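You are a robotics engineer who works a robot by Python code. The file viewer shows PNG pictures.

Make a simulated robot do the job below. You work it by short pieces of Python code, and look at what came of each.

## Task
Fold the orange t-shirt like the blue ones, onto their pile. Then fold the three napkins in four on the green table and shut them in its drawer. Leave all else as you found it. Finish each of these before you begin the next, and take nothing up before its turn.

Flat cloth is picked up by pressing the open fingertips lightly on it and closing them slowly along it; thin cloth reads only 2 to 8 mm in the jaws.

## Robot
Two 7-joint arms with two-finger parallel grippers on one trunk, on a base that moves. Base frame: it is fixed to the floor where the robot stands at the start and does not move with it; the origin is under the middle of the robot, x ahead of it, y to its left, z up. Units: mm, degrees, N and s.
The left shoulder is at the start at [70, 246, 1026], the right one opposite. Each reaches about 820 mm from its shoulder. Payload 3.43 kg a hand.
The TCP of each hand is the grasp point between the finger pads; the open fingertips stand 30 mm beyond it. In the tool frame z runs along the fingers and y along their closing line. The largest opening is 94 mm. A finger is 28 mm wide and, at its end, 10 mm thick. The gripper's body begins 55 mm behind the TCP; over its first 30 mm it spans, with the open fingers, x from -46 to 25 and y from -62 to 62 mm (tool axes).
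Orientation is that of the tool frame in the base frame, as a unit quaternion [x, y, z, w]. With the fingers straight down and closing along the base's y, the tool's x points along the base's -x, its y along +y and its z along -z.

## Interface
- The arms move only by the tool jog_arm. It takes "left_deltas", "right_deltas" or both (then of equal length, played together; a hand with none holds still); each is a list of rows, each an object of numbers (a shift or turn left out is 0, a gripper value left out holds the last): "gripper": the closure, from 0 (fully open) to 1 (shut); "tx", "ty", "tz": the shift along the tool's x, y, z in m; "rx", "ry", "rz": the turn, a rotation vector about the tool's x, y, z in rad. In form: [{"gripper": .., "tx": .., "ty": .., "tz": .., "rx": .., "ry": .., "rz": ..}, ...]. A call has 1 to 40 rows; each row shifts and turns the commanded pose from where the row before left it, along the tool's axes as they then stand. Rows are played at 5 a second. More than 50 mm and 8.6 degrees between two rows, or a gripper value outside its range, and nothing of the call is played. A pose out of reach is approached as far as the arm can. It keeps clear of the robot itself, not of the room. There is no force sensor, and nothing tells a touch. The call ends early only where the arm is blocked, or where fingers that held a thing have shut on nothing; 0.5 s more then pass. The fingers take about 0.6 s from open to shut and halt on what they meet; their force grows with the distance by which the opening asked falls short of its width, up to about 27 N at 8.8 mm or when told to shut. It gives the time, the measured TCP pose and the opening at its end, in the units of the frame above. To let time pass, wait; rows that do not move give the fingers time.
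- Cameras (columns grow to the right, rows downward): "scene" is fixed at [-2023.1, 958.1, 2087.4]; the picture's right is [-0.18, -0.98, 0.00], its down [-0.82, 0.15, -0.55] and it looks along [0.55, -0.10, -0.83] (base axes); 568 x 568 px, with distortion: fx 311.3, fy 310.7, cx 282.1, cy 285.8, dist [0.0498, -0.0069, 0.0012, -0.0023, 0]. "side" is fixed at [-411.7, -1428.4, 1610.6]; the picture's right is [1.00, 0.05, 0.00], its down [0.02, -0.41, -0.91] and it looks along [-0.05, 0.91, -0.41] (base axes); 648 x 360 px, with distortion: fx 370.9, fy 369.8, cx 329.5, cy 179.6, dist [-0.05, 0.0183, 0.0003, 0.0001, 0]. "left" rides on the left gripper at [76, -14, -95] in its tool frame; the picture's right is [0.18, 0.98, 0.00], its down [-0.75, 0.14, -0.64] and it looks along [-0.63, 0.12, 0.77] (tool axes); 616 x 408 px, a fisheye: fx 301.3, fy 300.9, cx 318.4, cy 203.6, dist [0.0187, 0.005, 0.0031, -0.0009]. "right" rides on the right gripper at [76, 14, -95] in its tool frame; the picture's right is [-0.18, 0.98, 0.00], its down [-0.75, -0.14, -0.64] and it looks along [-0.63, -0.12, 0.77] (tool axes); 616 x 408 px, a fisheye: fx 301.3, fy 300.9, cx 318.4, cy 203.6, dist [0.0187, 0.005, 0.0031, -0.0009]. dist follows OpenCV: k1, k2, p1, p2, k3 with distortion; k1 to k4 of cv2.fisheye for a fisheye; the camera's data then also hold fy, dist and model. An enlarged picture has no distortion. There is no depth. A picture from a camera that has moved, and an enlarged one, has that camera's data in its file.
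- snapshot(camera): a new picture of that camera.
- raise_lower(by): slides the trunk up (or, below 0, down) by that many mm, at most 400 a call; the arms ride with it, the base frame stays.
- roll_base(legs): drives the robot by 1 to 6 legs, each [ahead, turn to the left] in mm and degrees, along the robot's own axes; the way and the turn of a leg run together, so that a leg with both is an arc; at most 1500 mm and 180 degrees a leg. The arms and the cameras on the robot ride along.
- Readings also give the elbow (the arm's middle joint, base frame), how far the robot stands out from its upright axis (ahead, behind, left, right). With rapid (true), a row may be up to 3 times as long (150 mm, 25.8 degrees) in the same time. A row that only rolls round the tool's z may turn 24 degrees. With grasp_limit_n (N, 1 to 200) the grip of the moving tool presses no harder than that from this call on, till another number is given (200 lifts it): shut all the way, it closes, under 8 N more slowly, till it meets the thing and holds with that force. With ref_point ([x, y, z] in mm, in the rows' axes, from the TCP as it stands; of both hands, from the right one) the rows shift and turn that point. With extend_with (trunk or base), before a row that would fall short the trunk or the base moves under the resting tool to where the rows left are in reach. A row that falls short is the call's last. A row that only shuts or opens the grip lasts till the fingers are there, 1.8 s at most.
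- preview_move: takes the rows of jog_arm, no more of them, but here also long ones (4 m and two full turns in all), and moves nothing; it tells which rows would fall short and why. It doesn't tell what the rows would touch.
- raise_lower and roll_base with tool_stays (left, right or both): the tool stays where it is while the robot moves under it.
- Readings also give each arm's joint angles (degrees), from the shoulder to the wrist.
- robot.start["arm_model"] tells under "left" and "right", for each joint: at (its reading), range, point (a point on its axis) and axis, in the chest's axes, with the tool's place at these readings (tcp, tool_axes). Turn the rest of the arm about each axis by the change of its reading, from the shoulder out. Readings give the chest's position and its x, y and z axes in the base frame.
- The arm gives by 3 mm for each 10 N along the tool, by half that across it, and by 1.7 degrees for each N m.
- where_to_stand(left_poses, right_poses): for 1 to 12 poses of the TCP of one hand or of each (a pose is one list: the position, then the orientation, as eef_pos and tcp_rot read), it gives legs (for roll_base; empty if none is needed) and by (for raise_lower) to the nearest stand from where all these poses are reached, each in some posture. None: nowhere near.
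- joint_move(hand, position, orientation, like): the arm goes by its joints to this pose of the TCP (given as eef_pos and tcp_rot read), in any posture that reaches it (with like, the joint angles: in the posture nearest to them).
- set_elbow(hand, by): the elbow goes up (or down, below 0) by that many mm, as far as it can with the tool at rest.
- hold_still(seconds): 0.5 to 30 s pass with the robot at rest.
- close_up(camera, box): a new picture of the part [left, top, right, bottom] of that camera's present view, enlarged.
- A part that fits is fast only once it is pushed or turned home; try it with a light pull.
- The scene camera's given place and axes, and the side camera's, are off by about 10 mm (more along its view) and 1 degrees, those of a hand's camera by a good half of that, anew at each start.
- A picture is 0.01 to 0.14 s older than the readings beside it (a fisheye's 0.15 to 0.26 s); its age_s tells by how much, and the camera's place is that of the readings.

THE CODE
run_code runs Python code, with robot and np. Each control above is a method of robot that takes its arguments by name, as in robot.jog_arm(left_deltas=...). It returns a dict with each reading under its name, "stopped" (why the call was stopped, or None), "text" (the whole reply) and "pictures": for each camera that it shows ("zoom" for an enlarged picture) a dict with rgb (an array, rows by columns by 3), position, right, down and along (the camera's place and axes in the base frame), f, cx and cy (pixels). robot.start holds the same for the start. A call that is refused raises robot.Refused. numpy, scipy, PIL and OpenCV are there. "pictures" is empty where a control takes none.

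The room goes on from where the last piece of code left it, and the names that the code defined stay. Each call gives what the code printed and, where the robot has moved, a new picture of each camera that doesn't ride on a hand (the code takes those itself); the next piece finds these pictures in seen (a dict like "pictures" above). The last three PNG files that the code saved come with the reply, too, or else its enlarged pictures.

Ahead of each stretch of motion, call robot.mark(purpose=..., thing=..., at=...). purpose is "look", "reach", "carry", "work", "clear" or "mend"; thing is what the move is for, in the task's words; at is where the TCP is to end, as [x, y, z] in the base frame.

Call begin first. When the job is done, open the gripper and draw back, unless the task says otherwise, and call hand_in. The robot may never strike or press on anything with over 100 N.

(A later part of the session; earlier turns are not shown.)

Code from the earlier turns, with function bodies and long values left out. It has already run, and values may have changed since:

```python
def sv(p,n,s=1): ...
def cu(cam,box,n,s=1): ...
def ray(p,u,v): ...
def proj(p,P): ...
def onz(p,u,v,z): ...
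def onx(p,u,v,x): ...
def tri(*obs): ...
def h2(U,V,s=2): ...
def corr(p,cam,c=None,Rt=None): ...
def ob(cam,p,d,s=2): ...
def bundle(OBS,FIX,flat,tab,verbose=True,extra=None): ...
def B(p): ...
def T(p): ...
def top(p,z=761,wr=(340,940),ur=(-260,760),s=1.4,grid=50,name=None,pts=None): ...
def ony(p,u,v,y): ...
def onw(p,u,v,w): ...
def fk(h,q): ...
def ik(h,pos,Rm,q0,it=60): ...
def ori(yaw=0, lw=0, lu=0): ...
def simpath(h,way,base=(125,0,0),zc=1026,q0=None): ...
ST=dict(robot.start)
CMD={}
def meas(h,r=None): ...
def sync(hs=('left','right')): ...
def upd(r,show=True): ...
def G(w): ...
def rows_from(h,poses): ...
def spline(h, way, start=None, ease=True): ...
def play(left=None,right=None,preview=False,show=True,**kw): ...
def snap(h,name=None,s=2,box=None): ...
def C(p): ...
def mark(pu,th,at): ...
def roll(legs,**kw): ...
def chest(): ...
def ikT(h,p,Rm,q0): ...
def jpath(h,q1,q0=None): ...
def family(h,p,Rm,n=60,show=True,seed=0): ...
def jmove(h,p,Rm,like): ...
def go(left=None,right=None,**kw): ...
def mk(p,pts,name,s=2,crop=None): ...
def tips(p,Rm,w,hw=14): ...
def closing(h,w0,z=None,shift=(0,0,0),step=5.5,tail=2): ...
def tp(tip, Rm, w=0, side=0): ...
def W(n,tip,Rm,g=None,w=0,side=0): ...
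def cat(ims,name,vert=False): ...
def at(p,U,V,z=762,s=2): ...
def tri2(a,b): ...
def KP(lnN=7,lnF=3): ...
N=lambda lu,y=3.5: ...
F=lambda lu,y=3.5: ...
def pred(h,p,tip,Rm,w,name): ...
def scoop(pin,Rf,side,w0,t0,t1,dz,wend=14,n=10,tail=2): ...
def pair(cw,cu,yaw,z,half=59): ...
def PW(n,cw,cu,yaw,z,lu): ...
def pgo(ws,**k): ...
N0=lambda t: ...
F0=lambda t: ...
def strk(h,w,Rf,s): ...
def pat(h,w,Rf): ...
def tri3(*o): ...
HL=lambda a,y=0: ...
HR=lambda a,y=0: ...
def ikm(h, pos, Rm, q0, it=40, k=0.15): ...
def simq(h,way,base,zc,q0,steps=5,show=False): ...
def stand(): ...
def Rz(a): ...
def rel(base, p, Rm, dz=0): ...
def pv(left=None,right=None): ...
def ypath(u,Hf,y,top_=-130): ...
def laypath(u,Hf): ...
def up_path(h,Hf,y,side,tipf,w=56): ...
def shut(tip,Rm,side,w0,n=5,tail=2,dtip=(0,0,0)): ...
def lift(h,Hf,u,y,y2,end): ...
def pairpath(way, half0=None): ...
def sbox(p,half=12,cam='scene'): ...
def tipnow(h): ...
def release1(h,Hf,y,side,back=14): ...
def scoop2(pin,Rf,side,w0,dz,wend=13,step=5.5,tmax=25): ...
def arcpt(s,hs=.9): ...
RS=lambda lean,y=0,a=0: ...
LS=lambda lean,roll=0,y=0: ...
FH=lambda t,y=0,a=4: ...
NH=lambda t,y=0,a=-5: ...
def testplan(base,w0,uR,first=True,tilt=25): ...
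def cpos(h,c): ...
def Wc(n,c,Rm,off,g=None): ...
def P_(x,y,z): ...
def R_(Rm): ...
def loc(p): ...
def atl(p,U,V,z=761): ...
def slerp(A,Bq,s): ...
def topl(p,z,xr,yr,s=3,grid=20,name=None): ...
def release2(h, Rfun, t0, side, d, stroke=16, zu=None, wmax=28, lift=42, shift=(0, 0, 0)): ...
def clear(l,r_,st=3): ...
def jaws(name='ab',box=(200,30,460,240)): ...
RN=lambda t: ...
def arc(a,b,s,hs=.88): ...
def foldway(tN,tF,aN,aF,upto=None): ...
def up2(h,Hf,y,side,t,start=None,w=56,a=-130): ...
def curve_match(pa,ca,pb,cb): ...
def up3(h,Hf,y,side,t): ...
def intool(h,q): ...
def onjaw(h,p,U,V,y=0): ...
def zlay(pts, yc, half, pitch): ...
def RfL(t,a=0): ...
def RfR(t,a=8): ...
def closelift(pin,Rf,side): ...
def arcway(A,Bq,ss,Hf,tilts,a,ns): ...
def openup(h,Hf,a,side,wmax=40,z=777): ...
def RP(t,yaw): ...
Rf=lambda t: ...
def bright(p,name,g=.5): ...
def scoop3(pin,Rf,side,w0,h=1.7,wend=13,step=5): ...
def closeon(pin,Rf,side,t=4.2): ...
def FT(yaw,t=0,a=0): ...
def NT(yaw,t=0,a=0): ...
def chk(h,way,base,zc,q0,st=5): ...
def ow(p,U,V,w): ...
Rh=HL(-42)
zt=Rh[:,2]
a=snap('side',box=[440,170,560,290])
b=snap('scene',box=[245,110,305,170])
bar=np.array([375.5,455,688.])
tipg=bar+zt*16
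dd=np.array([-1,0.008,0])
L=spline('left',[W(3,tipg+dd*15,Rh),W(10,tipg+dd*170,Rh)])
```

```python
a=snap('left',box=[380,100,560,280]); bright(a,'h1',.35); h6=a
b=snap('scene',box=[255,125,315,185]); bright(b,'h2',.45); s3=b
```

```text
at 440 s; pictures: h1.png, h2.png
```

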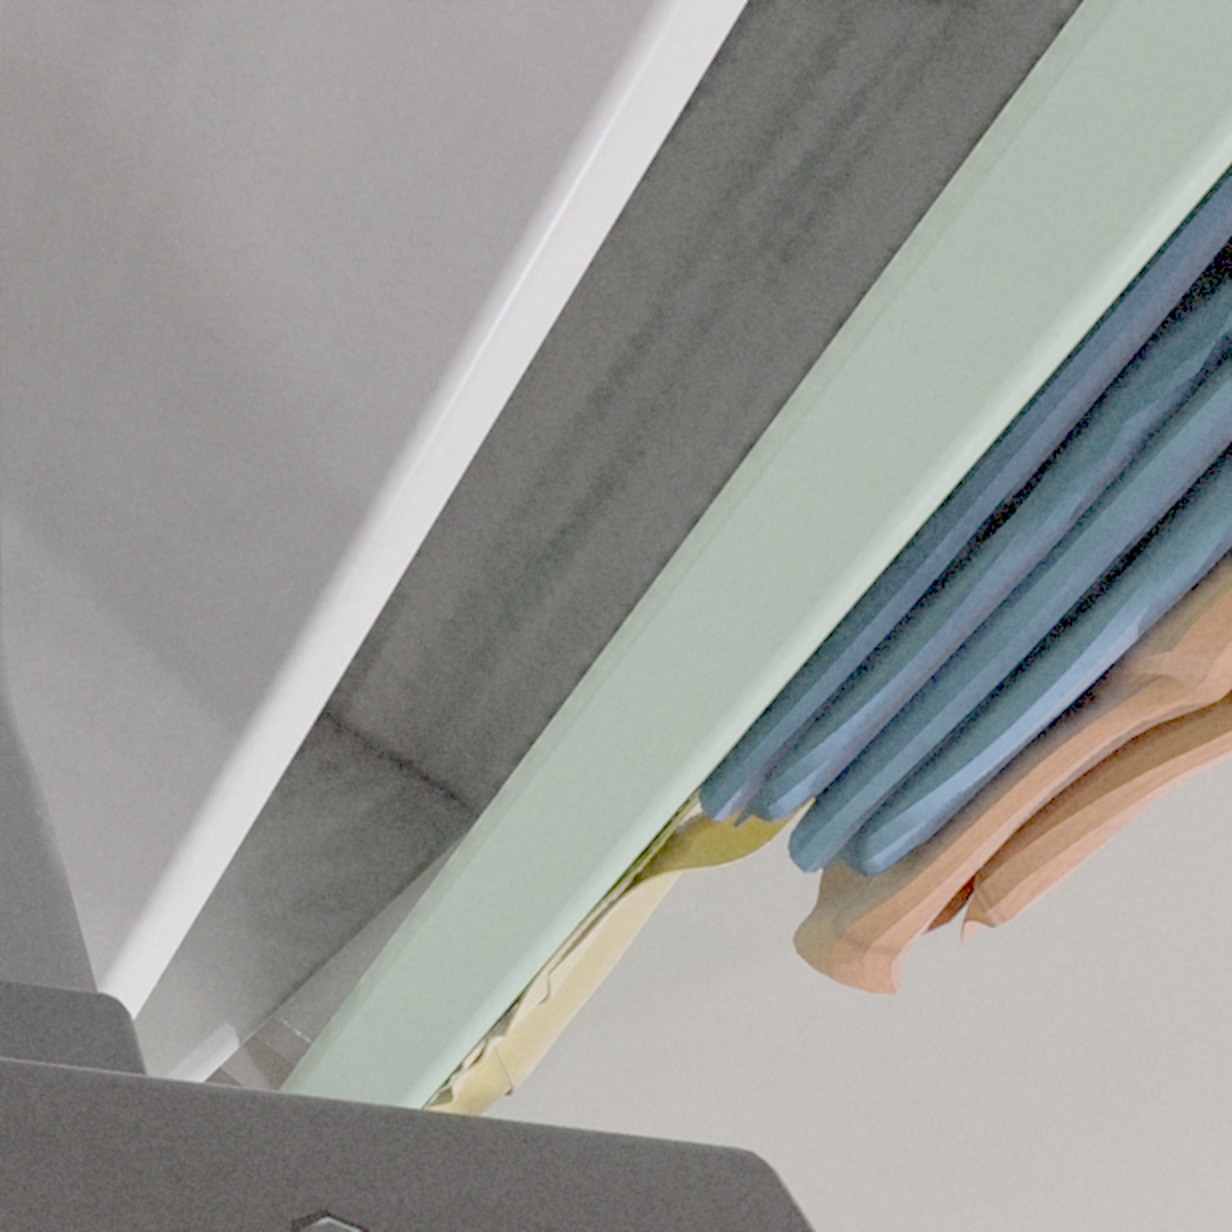

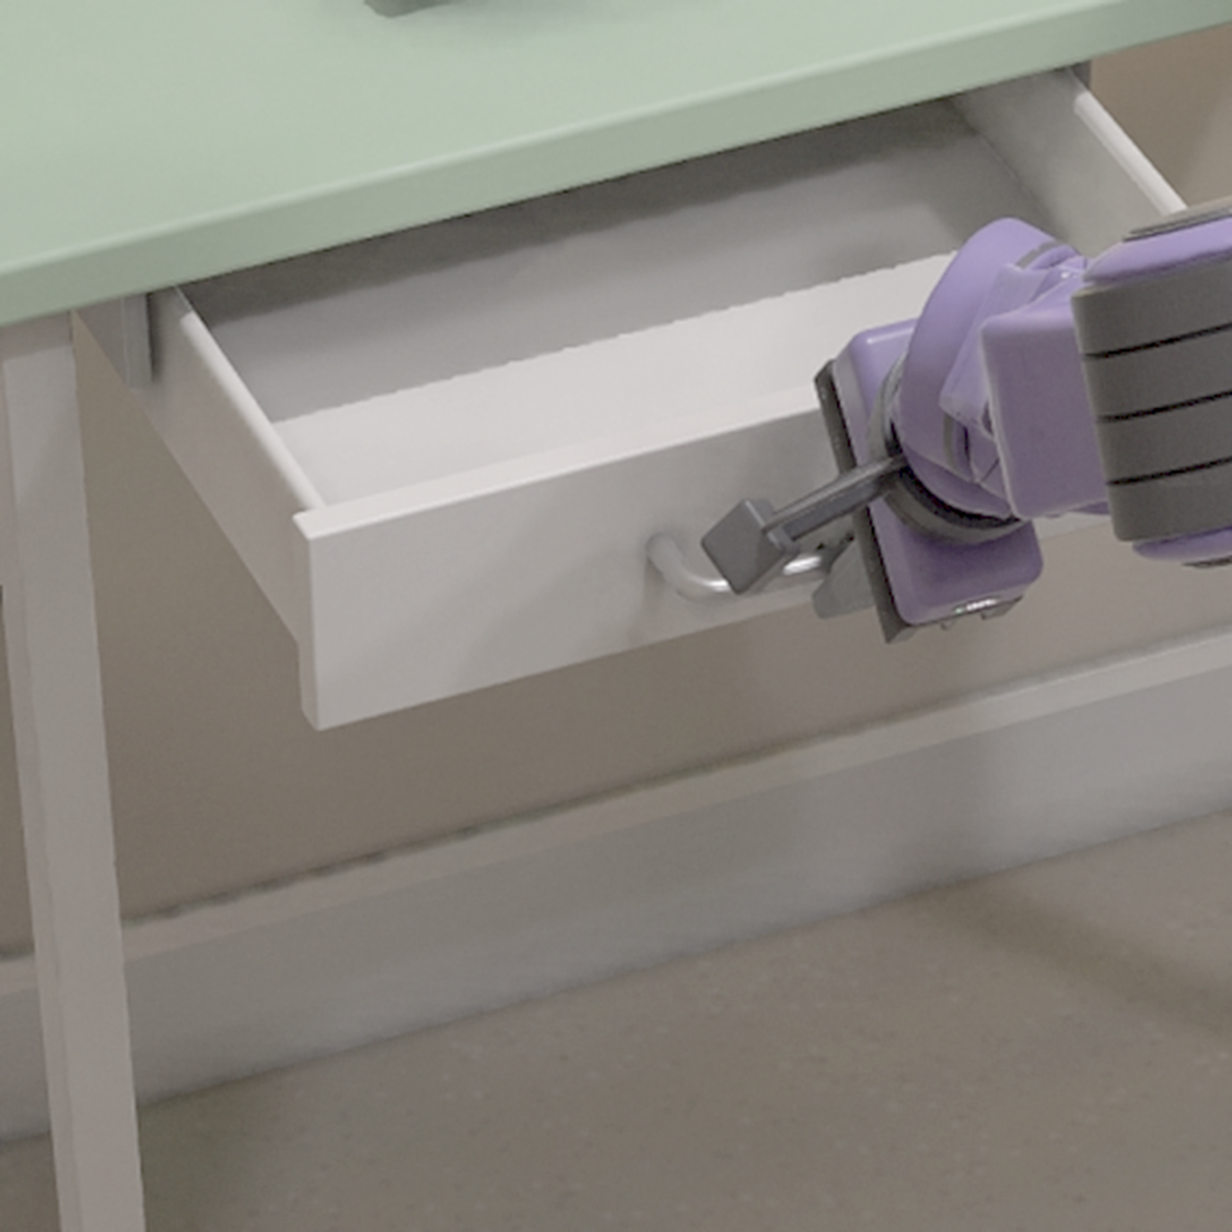

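```python
def ou(p,U,V,u,s=2):
    o,d=ray(C(p),*h2(U,V,s)); o=T(o); d=T(d); return (o+d*(u-o[1])/d[1]).round(1)
for u in (268,274):
    print(u,ou(h6,330,718,u),ou(h6,470,810,u),'rim',ou(h6,250,1040,u),ou(h6,440,870,u))
k=1232/568
for nm,U,V,z in(('front top L outer',310,538,729),('front top L inner',297,516,729),('left rim',320,500,720),('left rim far',195,320,720),('right rim',1085,105,720),('right rim near',1180,210,720)):
    print(nm,at(s3,U,V,z,k).round(1))
for u in (268,274): print('floor',ou(s3,950,100,u,k),ou(s3,1040,215,u,k),'rim',ou(s3,1078,105,u,k))
print(onw(C(s3),*h2(320,728,k),240),onw(C(s3),*h2(310,538,k),240),onw(C(s3),*h2(660,548,k),240))
```

```text
268 [556.3 268.  663.9] [555.9 268.  713.7] rim [409.5 268.  719.3] [519.  268.  720.5]
274 [546.3 274.  666.1] [545.9 274.  714.8] rim [402.9 274.  720.2] [509.8 274.  721.4]
front top L outer [240.8 655.6 729. ]
front top L inner [255.3 654.9 729. ]
left rim [274.5 638.8 720. ]
left rim far [401.4 639.2 720. ]
right rim [396.9 272.2 720. ]
right rim near [316.4 270.4 720. ]
floor [525.4 268.  654.8] [439.2 268.  652. ] rim [411.1 268.  711.7]
floor [513.  274.  662.6] [427.3 274.  659.8] rim [399.3 274.  719.2]
[240.  655.8 652.6] [240.  655.8 729.5] [240.  518.5 689.5]
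at 440 s; pictures: none, as the robot has not moved
```

```python
dd=np.array([-1,0,0]); t0=tipg+np.array([0,0.3,0])
mark('work','drawer',tp(t0+dd*215,Rh))
L=spline('left',[W(4,t0+dd*197,Rh)],ease=False)
r=go(L,None)
e=meas('left')[0]-CMD['left'][0]
if e[0]<2 and not r.get('stopped'):
    L=spline('left',[W(3,t0+dd*215,Rh)],ease=False); r=go(L,None)
s2=snap('scene','h2',2,box=[245,105,325,185])
h5=snap('left','h1',2)
```

```text
t 441.5 stopped None base [-60.   28.5] 54.0 chest z 1025.2
  left [170.4 454.3 698.9] err [ 1.3 -1.   0.5] 0.4 w 9.9 q [91, 45, 57, 114, -132, -27, -37] elb [-237.  522. 1013.]
  right [561.3  96.5 859.4] err [ 0.4 -0.6 -0.1] 0.0 w 24.3 q [119, 91, 65, 107, -47, -117, -63] elb [ 429. -208. 1026.]
t 442.6 stopped None base [-60.1  28.4] 54.0 chest z 1025.2
  left [151.5 454.3 698.9] err [ 0.4 -1.   0.5] 0.4 w 9.9 q [91, 48, 55, 117, -133, -27, -38] elb [-255.  521. 1014.]
  right [561.2  96.4 859.5] err [ 0.4 -0.7  0. ] 0.0 w 24.3 q [119, 91, 65, 107, -47, -117, -63] elb [ 429. -208. 1026.]
at 443 s; pictures: scene, side, h2.png, h1.png
```

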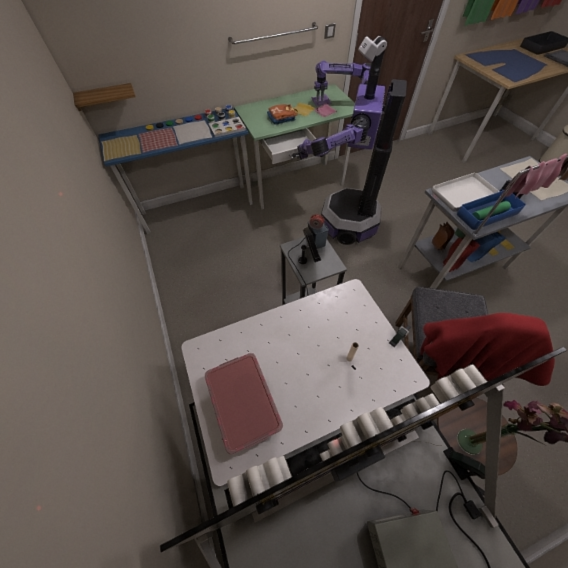

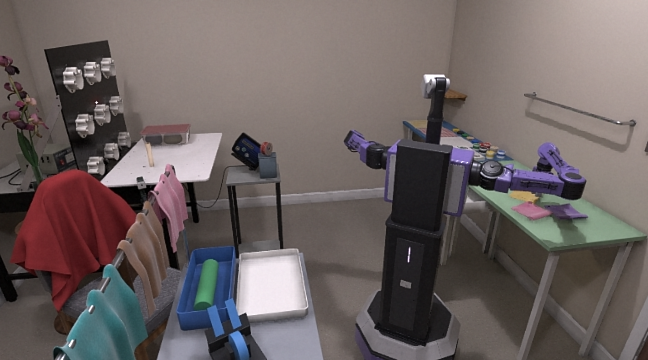

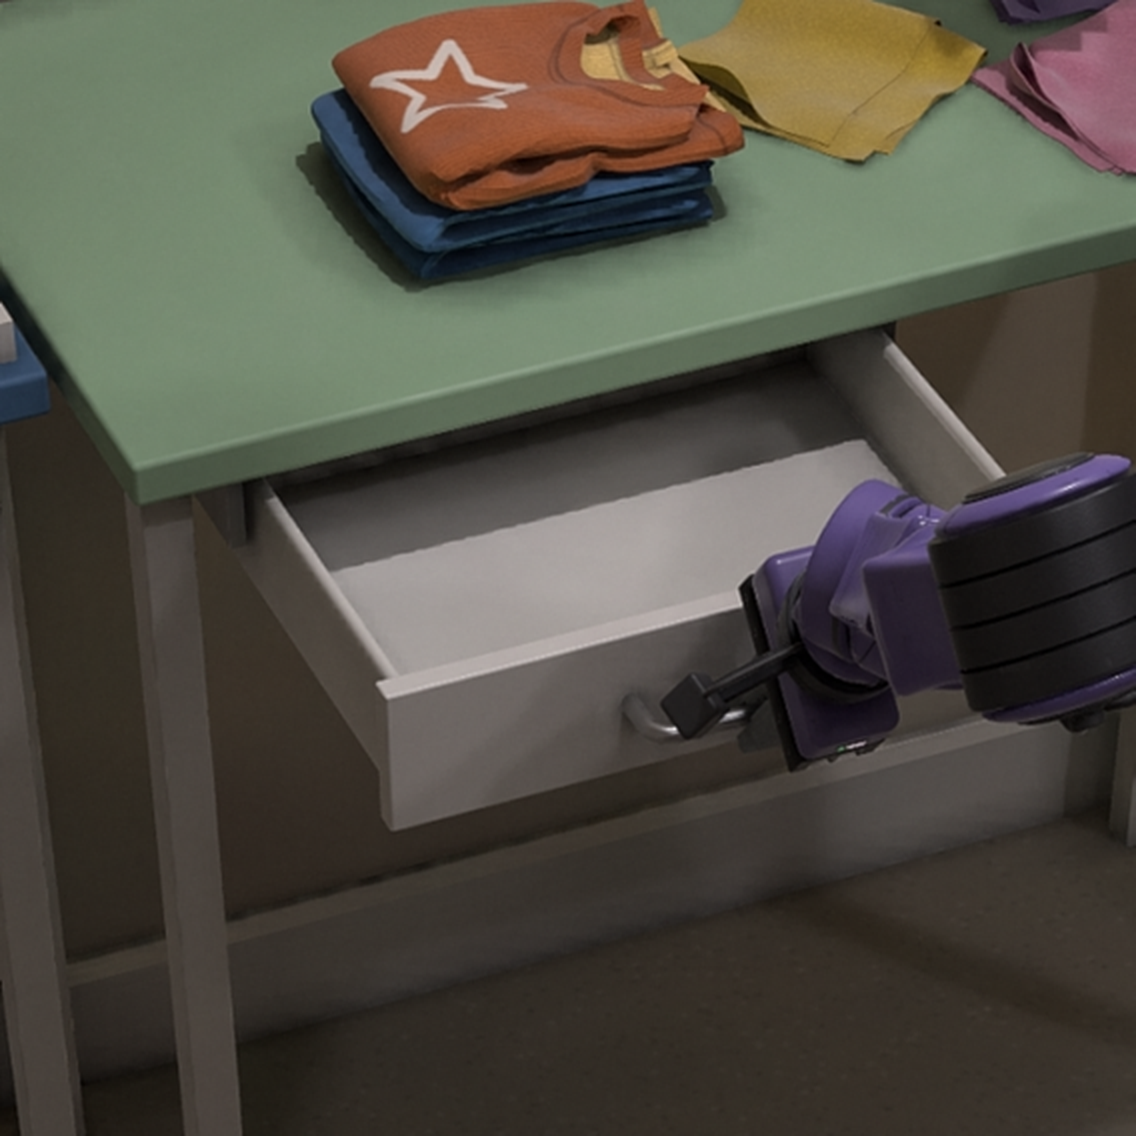

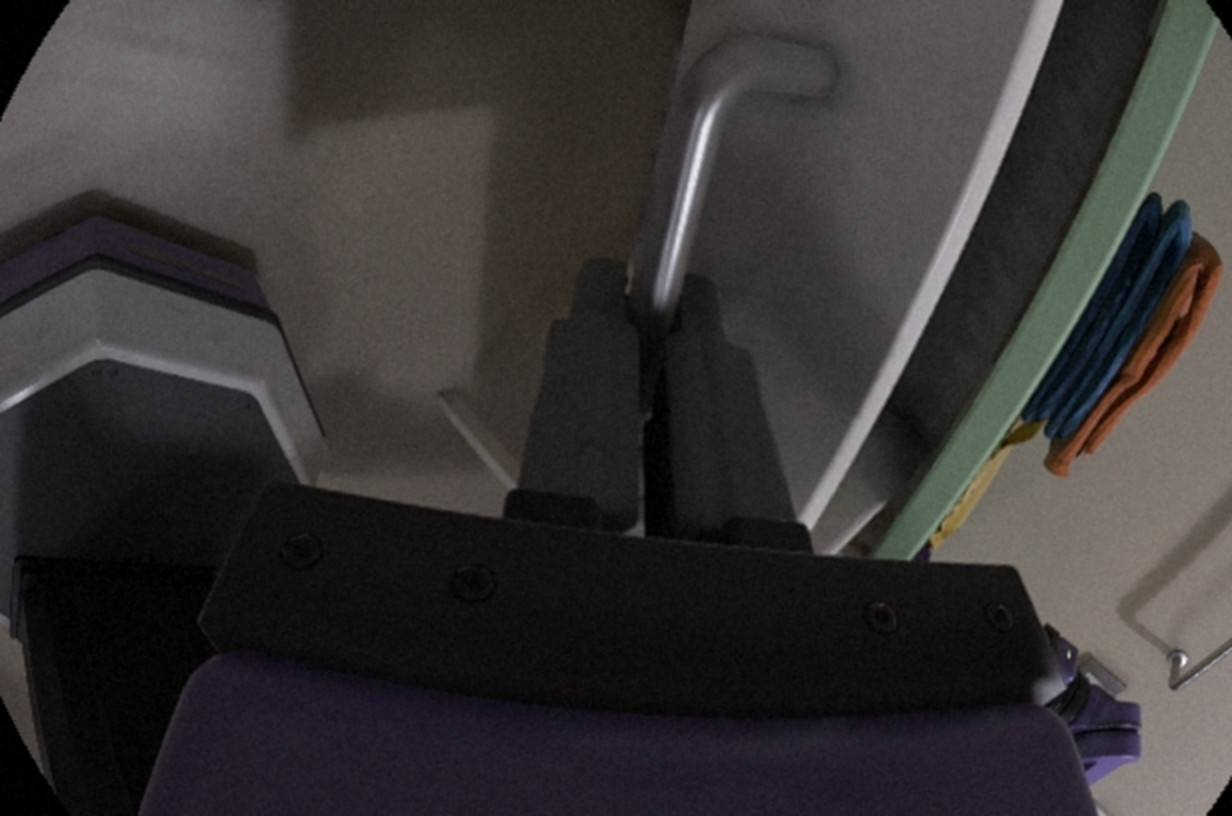

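```python
pr=snap('right')
top(C(pr),z=764,wr=(420,760),ur=(-100,340),s=2.6,grid=20,name='t1')
z1=snap('side','h1',2,box=[500,190,600,240])
```

```text
at 443 s; pictures: t1.png, h1.png
```

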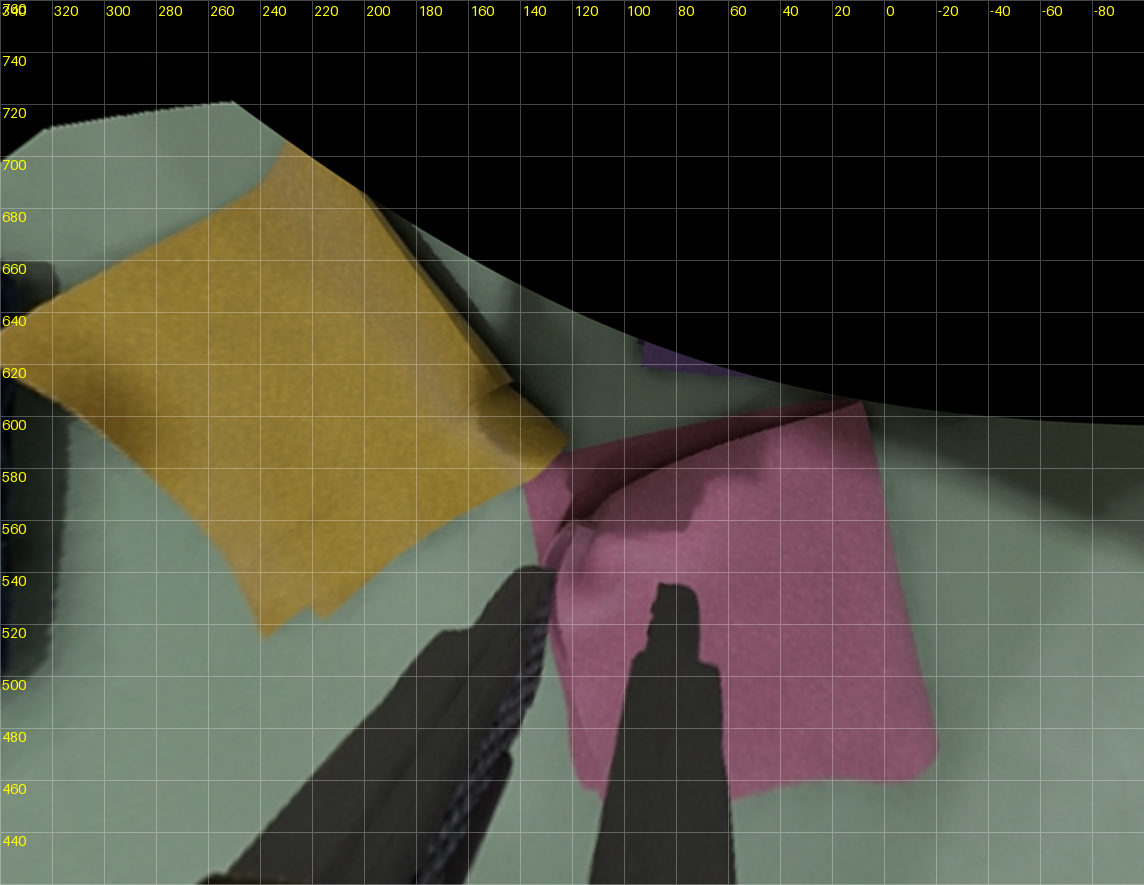

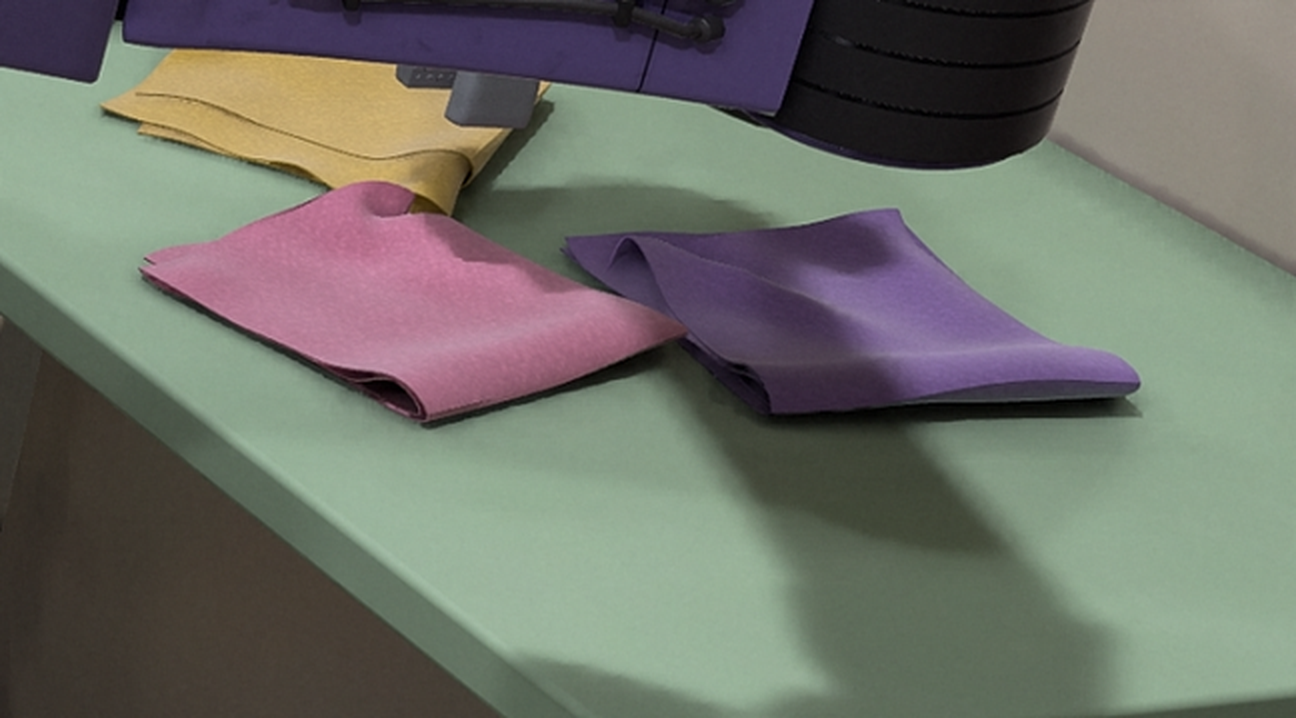

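```python
def setup(mid,yaw,bite):
    d=Rz(yaw)@np.array([0,1.,0]); return np.array([*mid,0.])+d*bite, d, (lambda t:FT(yaw,-t))
pin,dB,Rf=setup((536,-6),12,26)
w0=38; t0_=np.degrees(np.arcsin(1.7/(w0+10)))
P=lambda z:pin+[0,0,z]
print(pin, Rf(t0_).round(2))
Rr=spline('right',[W(6,P(790),Rf(t0_),G(w0),w0,-1),W(4,P(762.5),Rf(t0_),G(w0),w0,-1)])
print(simq('right',[(x[0],x[1]) for x in (Rr[5],Rr[-1])],stand(),1025,ST['right_joint angles'],4,True))
mark('reach','pink napkin',Rr[-1][0])
r=go(None,Rr)
j1=snap('right','h1',2,box=[150,0,470,320])
z1=snap('side','h2',2,box=[500,190,600,240])
```

```text
[530.6  19.4   0. ] [[ 1.   0.2 -0. ]
 [ 0.2 -1.   0. ]
 [-0.  -0.  -1. ]]
right [535.  -0. 819.] err 0.2 [ 102.  113.   78.  121.  -58. -110.  -94.] marg 23.0 4 elbow [ 356. -290. 1000.] wrist [ 536.   -7. 1009.]
right [535.  -0. 792.] err 0.1 [ 102.  113.   73.  121.  -63. -104.  -97.] marg 23.0 4 elbow [ 356. -290.  998.] wrist [536.  -7. 982.]
(np.float64(0.19497204679440588), np.float64(22.798411287347534), array([ 102.4,  112.9,   73.1,  120.7,  -62.9, -104.2,  -96.7]))
t 444.8 stopped None base [-60.1  28.4] 54.0 chest z 1025.2
  left [151.1 454.3 699. ] err [ 0.  -1.   0.6] 0.3 w 9.9 q [92, 48, 55, 117, -133, -27, -38] elb [-255.  521. 1014.]
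  right [535.3  -0.7 792.5] err [ 0.6 -0.5  0.7] 0.3 w 38.1 q [121, 116, 60, 120, -63, -115, -93] elb [ 348. -285.  957.]
at 445 s; pictures: scene, side, h1.png, h2.png
```

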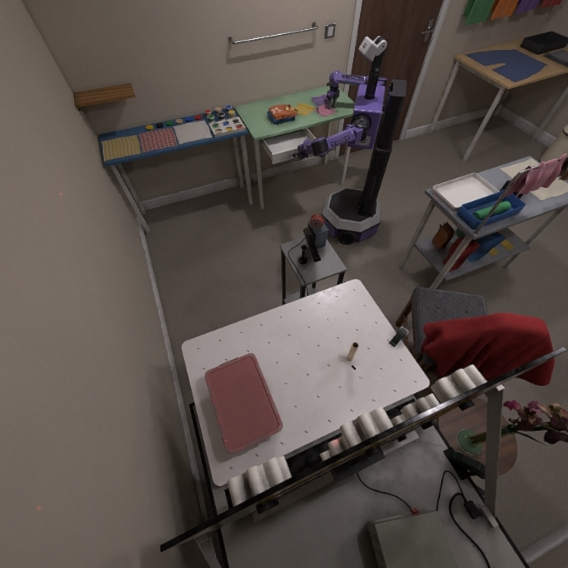

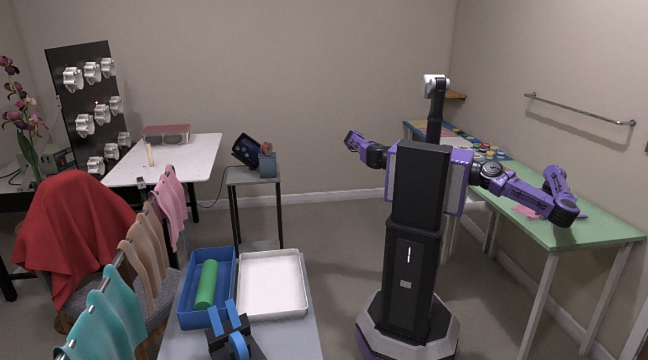

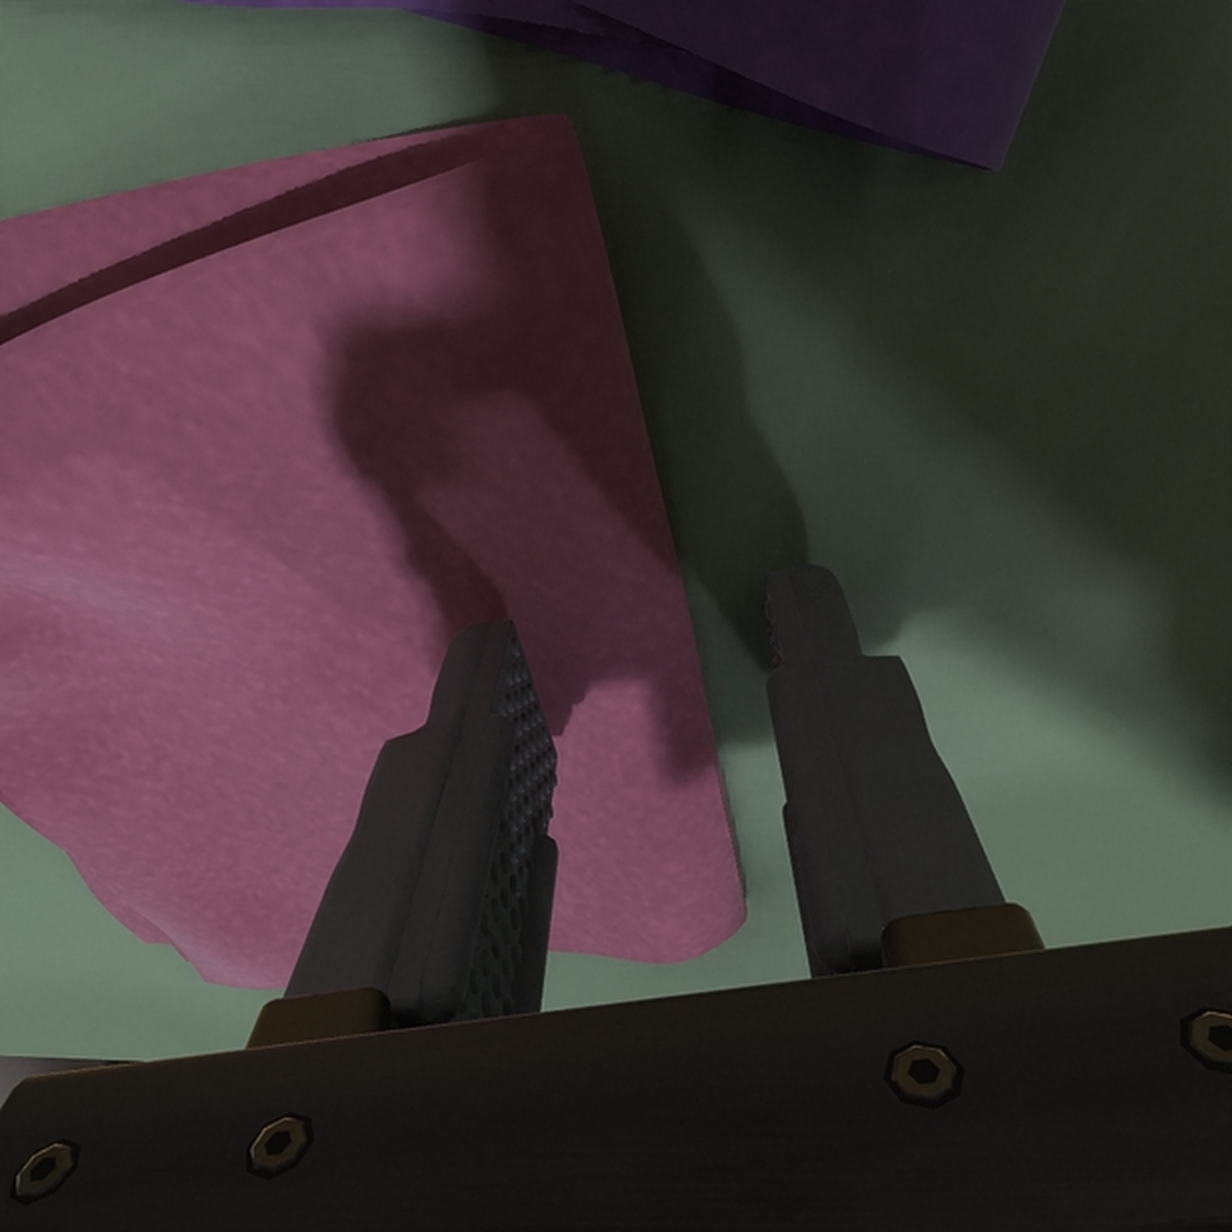

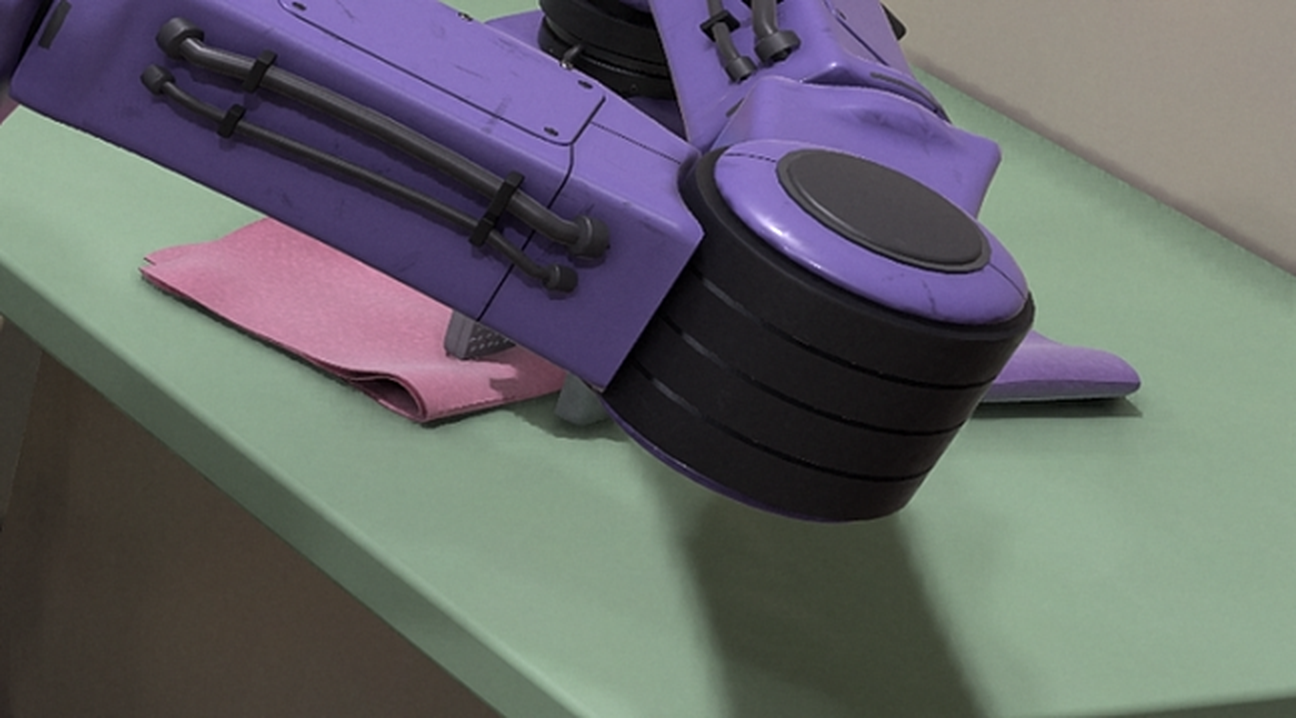

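```python
pz=P(760.7)
Rr=[(tp(pz,Rf(t0_),w0,-1),Rf(t0_),G(w0))]+scoop3(pz,Rf,-1,w0,h=2.0)
r=go(None,Rr)
j1=snap('right','h1',2,box=[190,40,430,280])
z1=snap('side','h2',2,box=[510,195,560,225])
```

```text
t 446.4 stopped None base [-60.1  28.4] 54.0 chest z 1025.2
  left [150.9 454.3 699. ] err [-0.2 -1.   0.6] 0.3 w 9.9 q [92, 48, 55, 117, -133, -27, -38] elb [-255.  521. 1014.]
  right [532.4  10.  792.4] err [-0.1 -0.5  2.4] 0.6 w 13.4 q [122, 117, 59, 121, -63, -112, -94] elb [ 348. -284.  955.]
at 447 s; pictures: scene, side, h1.png, h2.png
```

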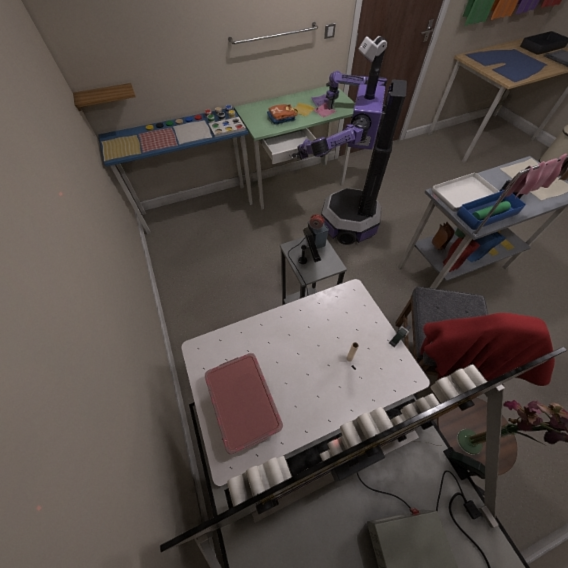

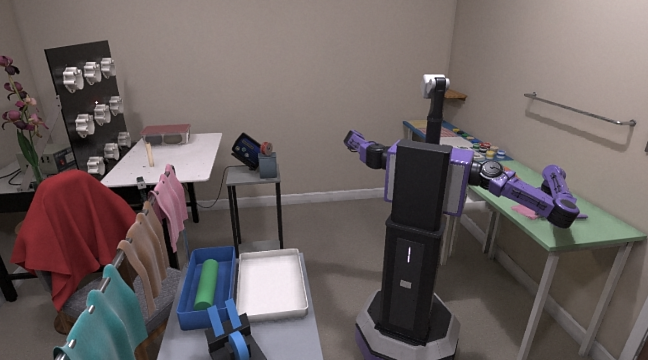

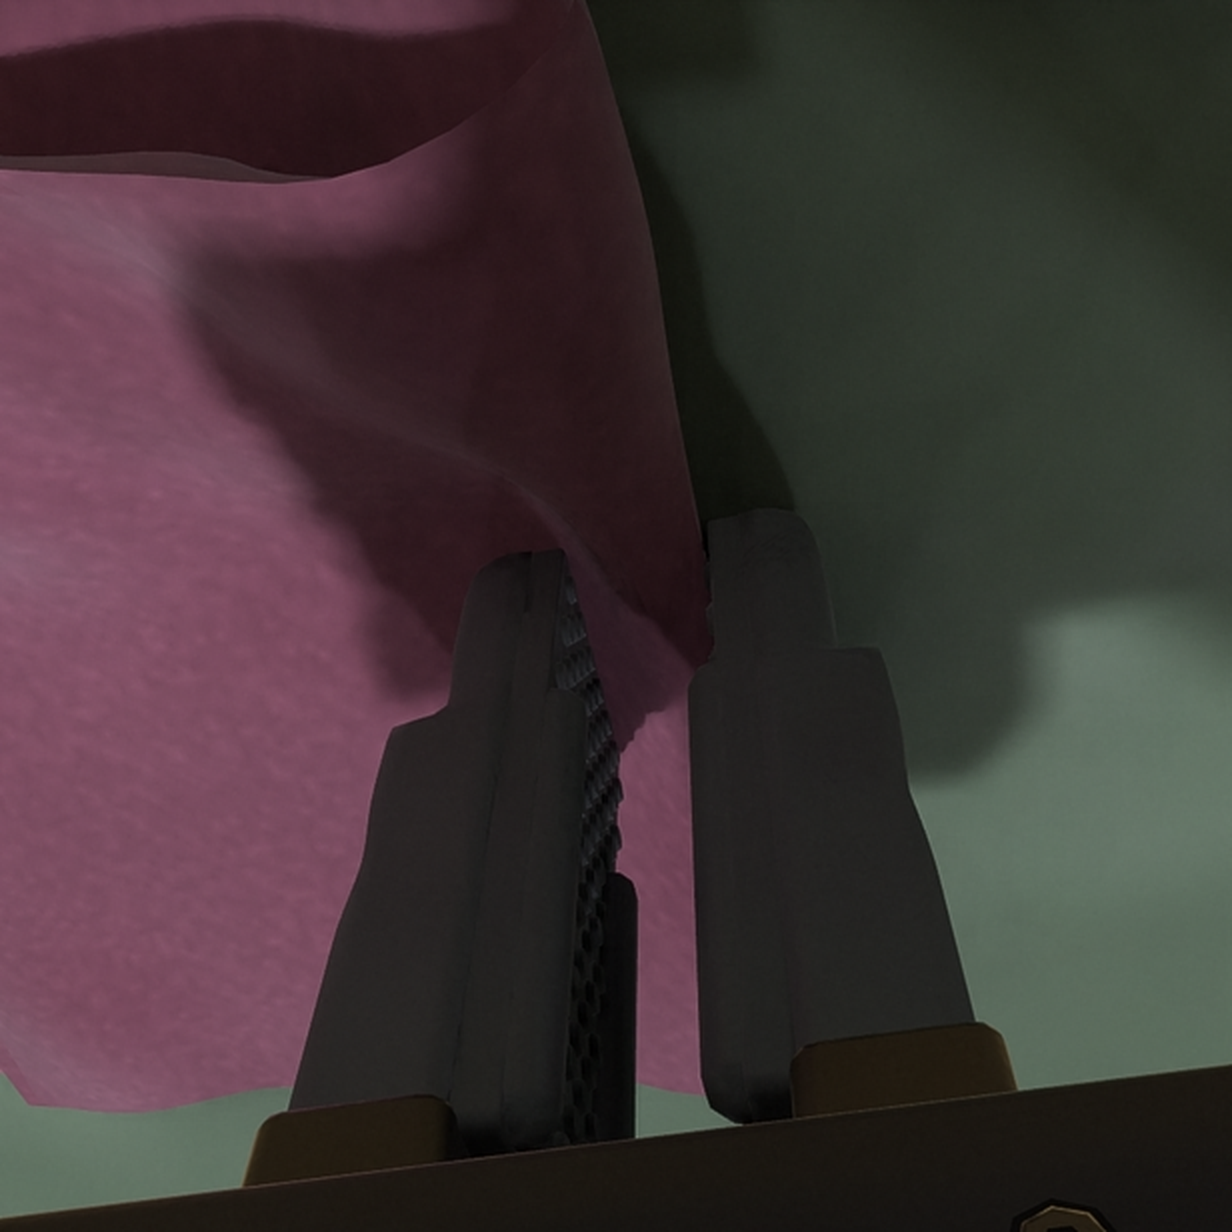

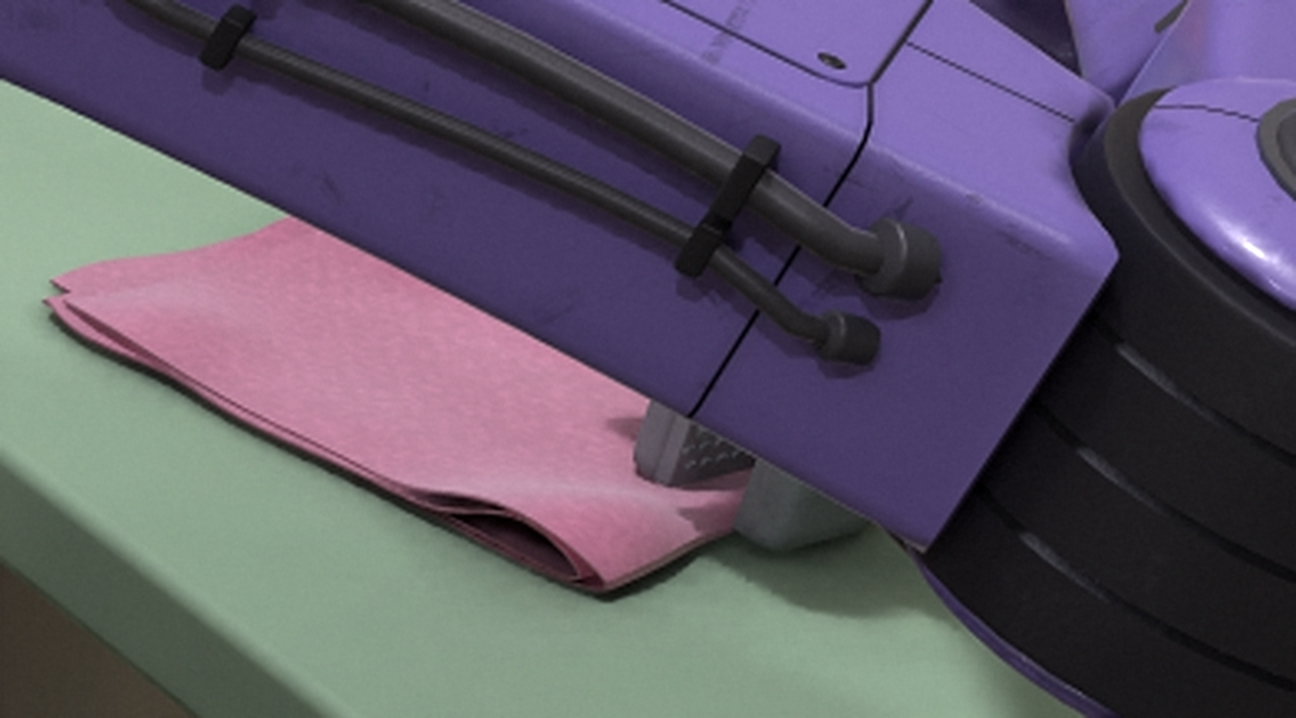

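```python
j2=snap('right',box=[265,110,365,210]); bright(j2,'h1',.5)
b=snap('scene',box=sbox((530,15,770),11)); bright(b,'h2',.6)
print([at(j1,U,V,762).round(1) for U,V in((590,0),(640,200),(680,420),(703,535))])
for y in (3,6.7): print(onjaw('right',j1,695,662,y),onjaw('right',j1,640,610,y-5))
```

```text
[array([591.8,  18.9, 762. ]), array([577. ,  14.6, 762. ]), array([557.3,  10.5, 762. ]), array([545.2,   7.7, 762. ])]
[-10.   3.  41.] [-1.3 -2.  40.2]
[15.2  6.7  0.4] [14.8  1.7 11.4]
at 447 s; pictures: h1.png, h2.png
```

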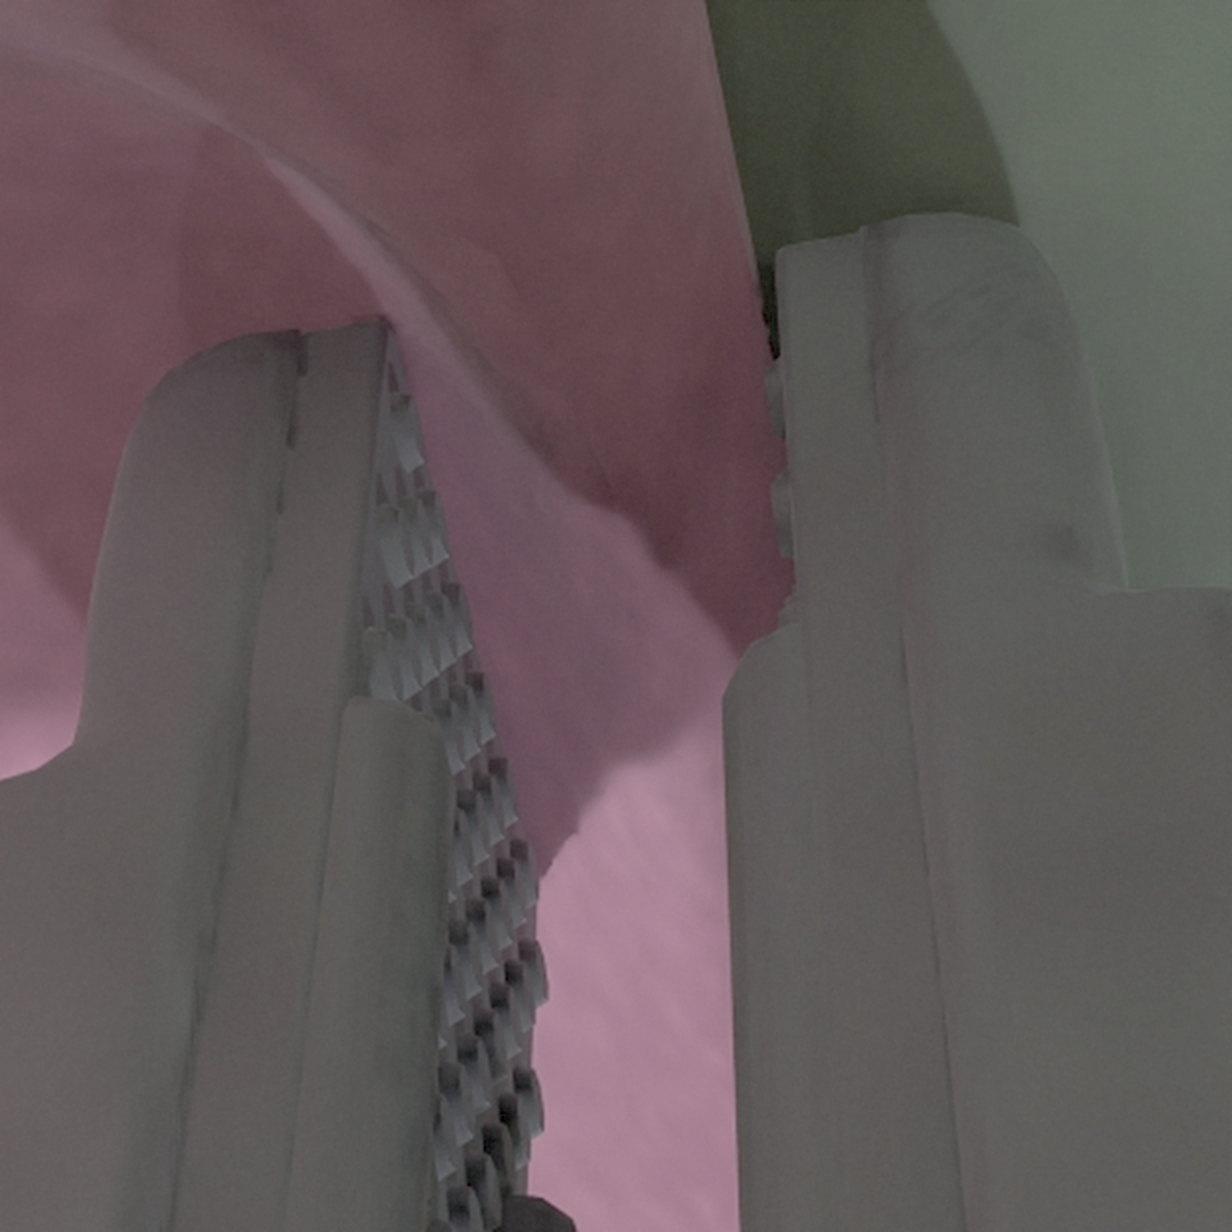

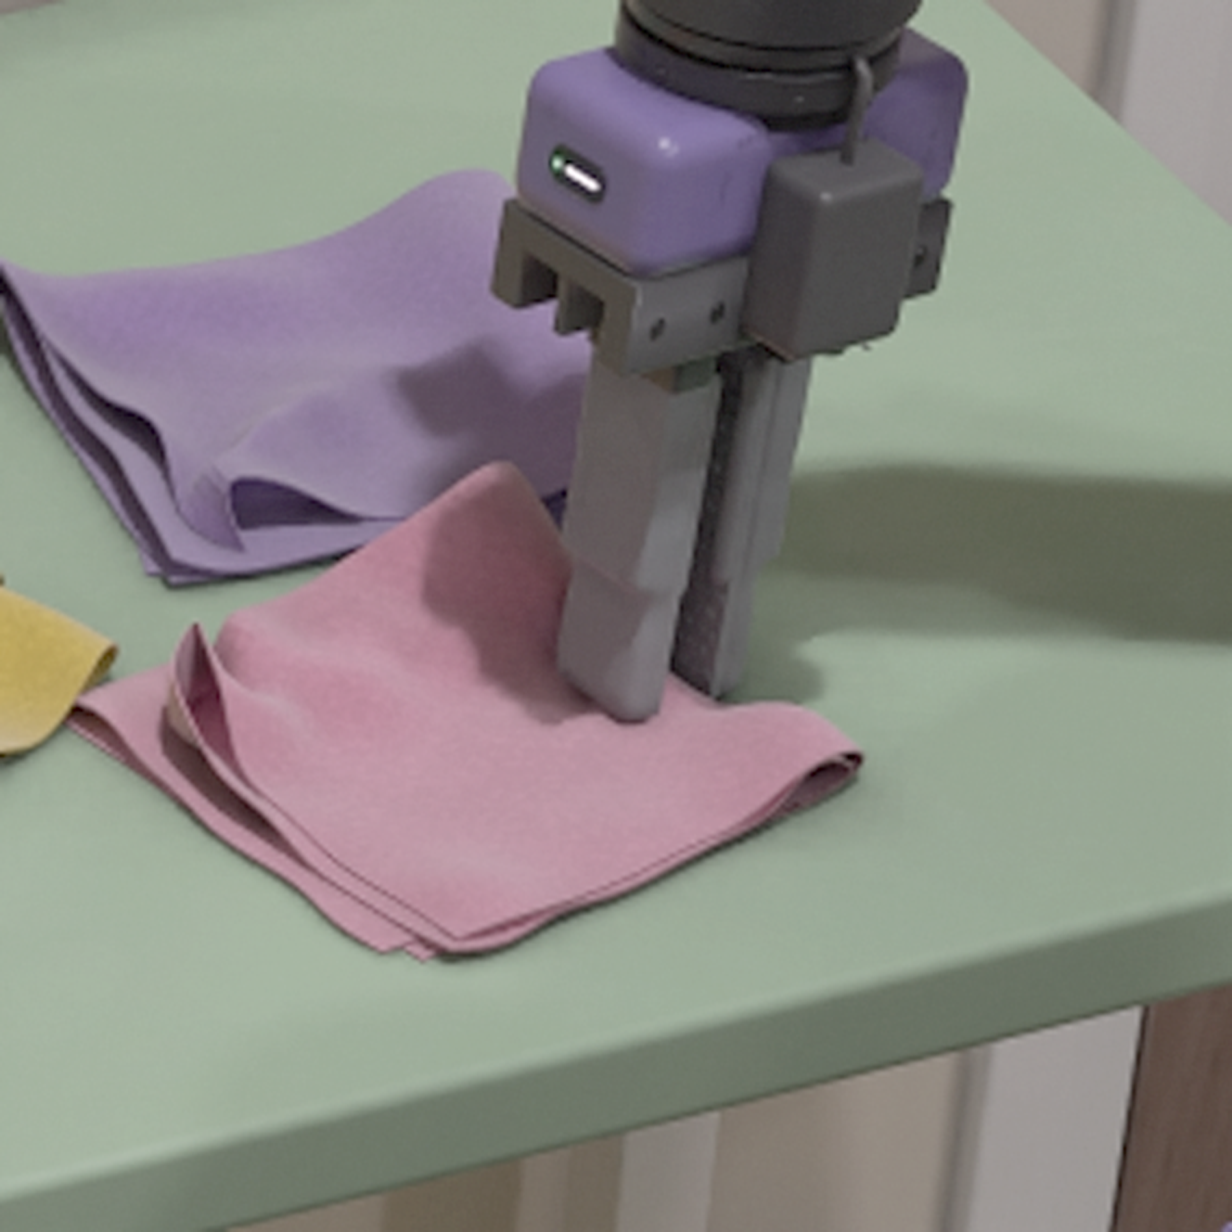

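```python
pin,dB,Rf=setup((536,6.5),13,27)
w0=35; hh=0.6; t0_=np.degrees(np.arcsin(hh/(w0+10)))
P=lambda z:pin+[0,0,z]
pz=P(759.6)
cur=tipnow('right')
Rr=spline('right',[W(2,cur+[0,0,11]+dB*1,Rf(5),G(20)),W(2,P(771),Rf(2),G(w0),w0,-1),W(3,pz,Rf(t0_),G(w0),w0,-1)])
mark('mend','pink napkin',Rr[-1][0])
r=go(None,Rr)
j1=snap('right','h1',2,box=[190,40,430,280])
b=snap('scene',box=sbox((530,15,770),11)); bright(b,'h2',.6)
```

```text
t 448.2 stopped None base [-60.1  28.4] 54.0 chest z 1025.3
  left [150.9 454.3 699. ] err [-0.2 -1.   0.6] 0.3 w 9.9 q [92, 48, 55, 117, -133, -27, -38] elb [-255.  521. 1014.]
  right [534.   14.9 792.1] err [ 0.1 -0.5  2.7] 0.4 w 35.2 q [121, 113, 59, 120, -64, -113, -92] elb [ 362. -277.  966.]
at 448 s; pictures: scene, side, h1.png, h2.png
```

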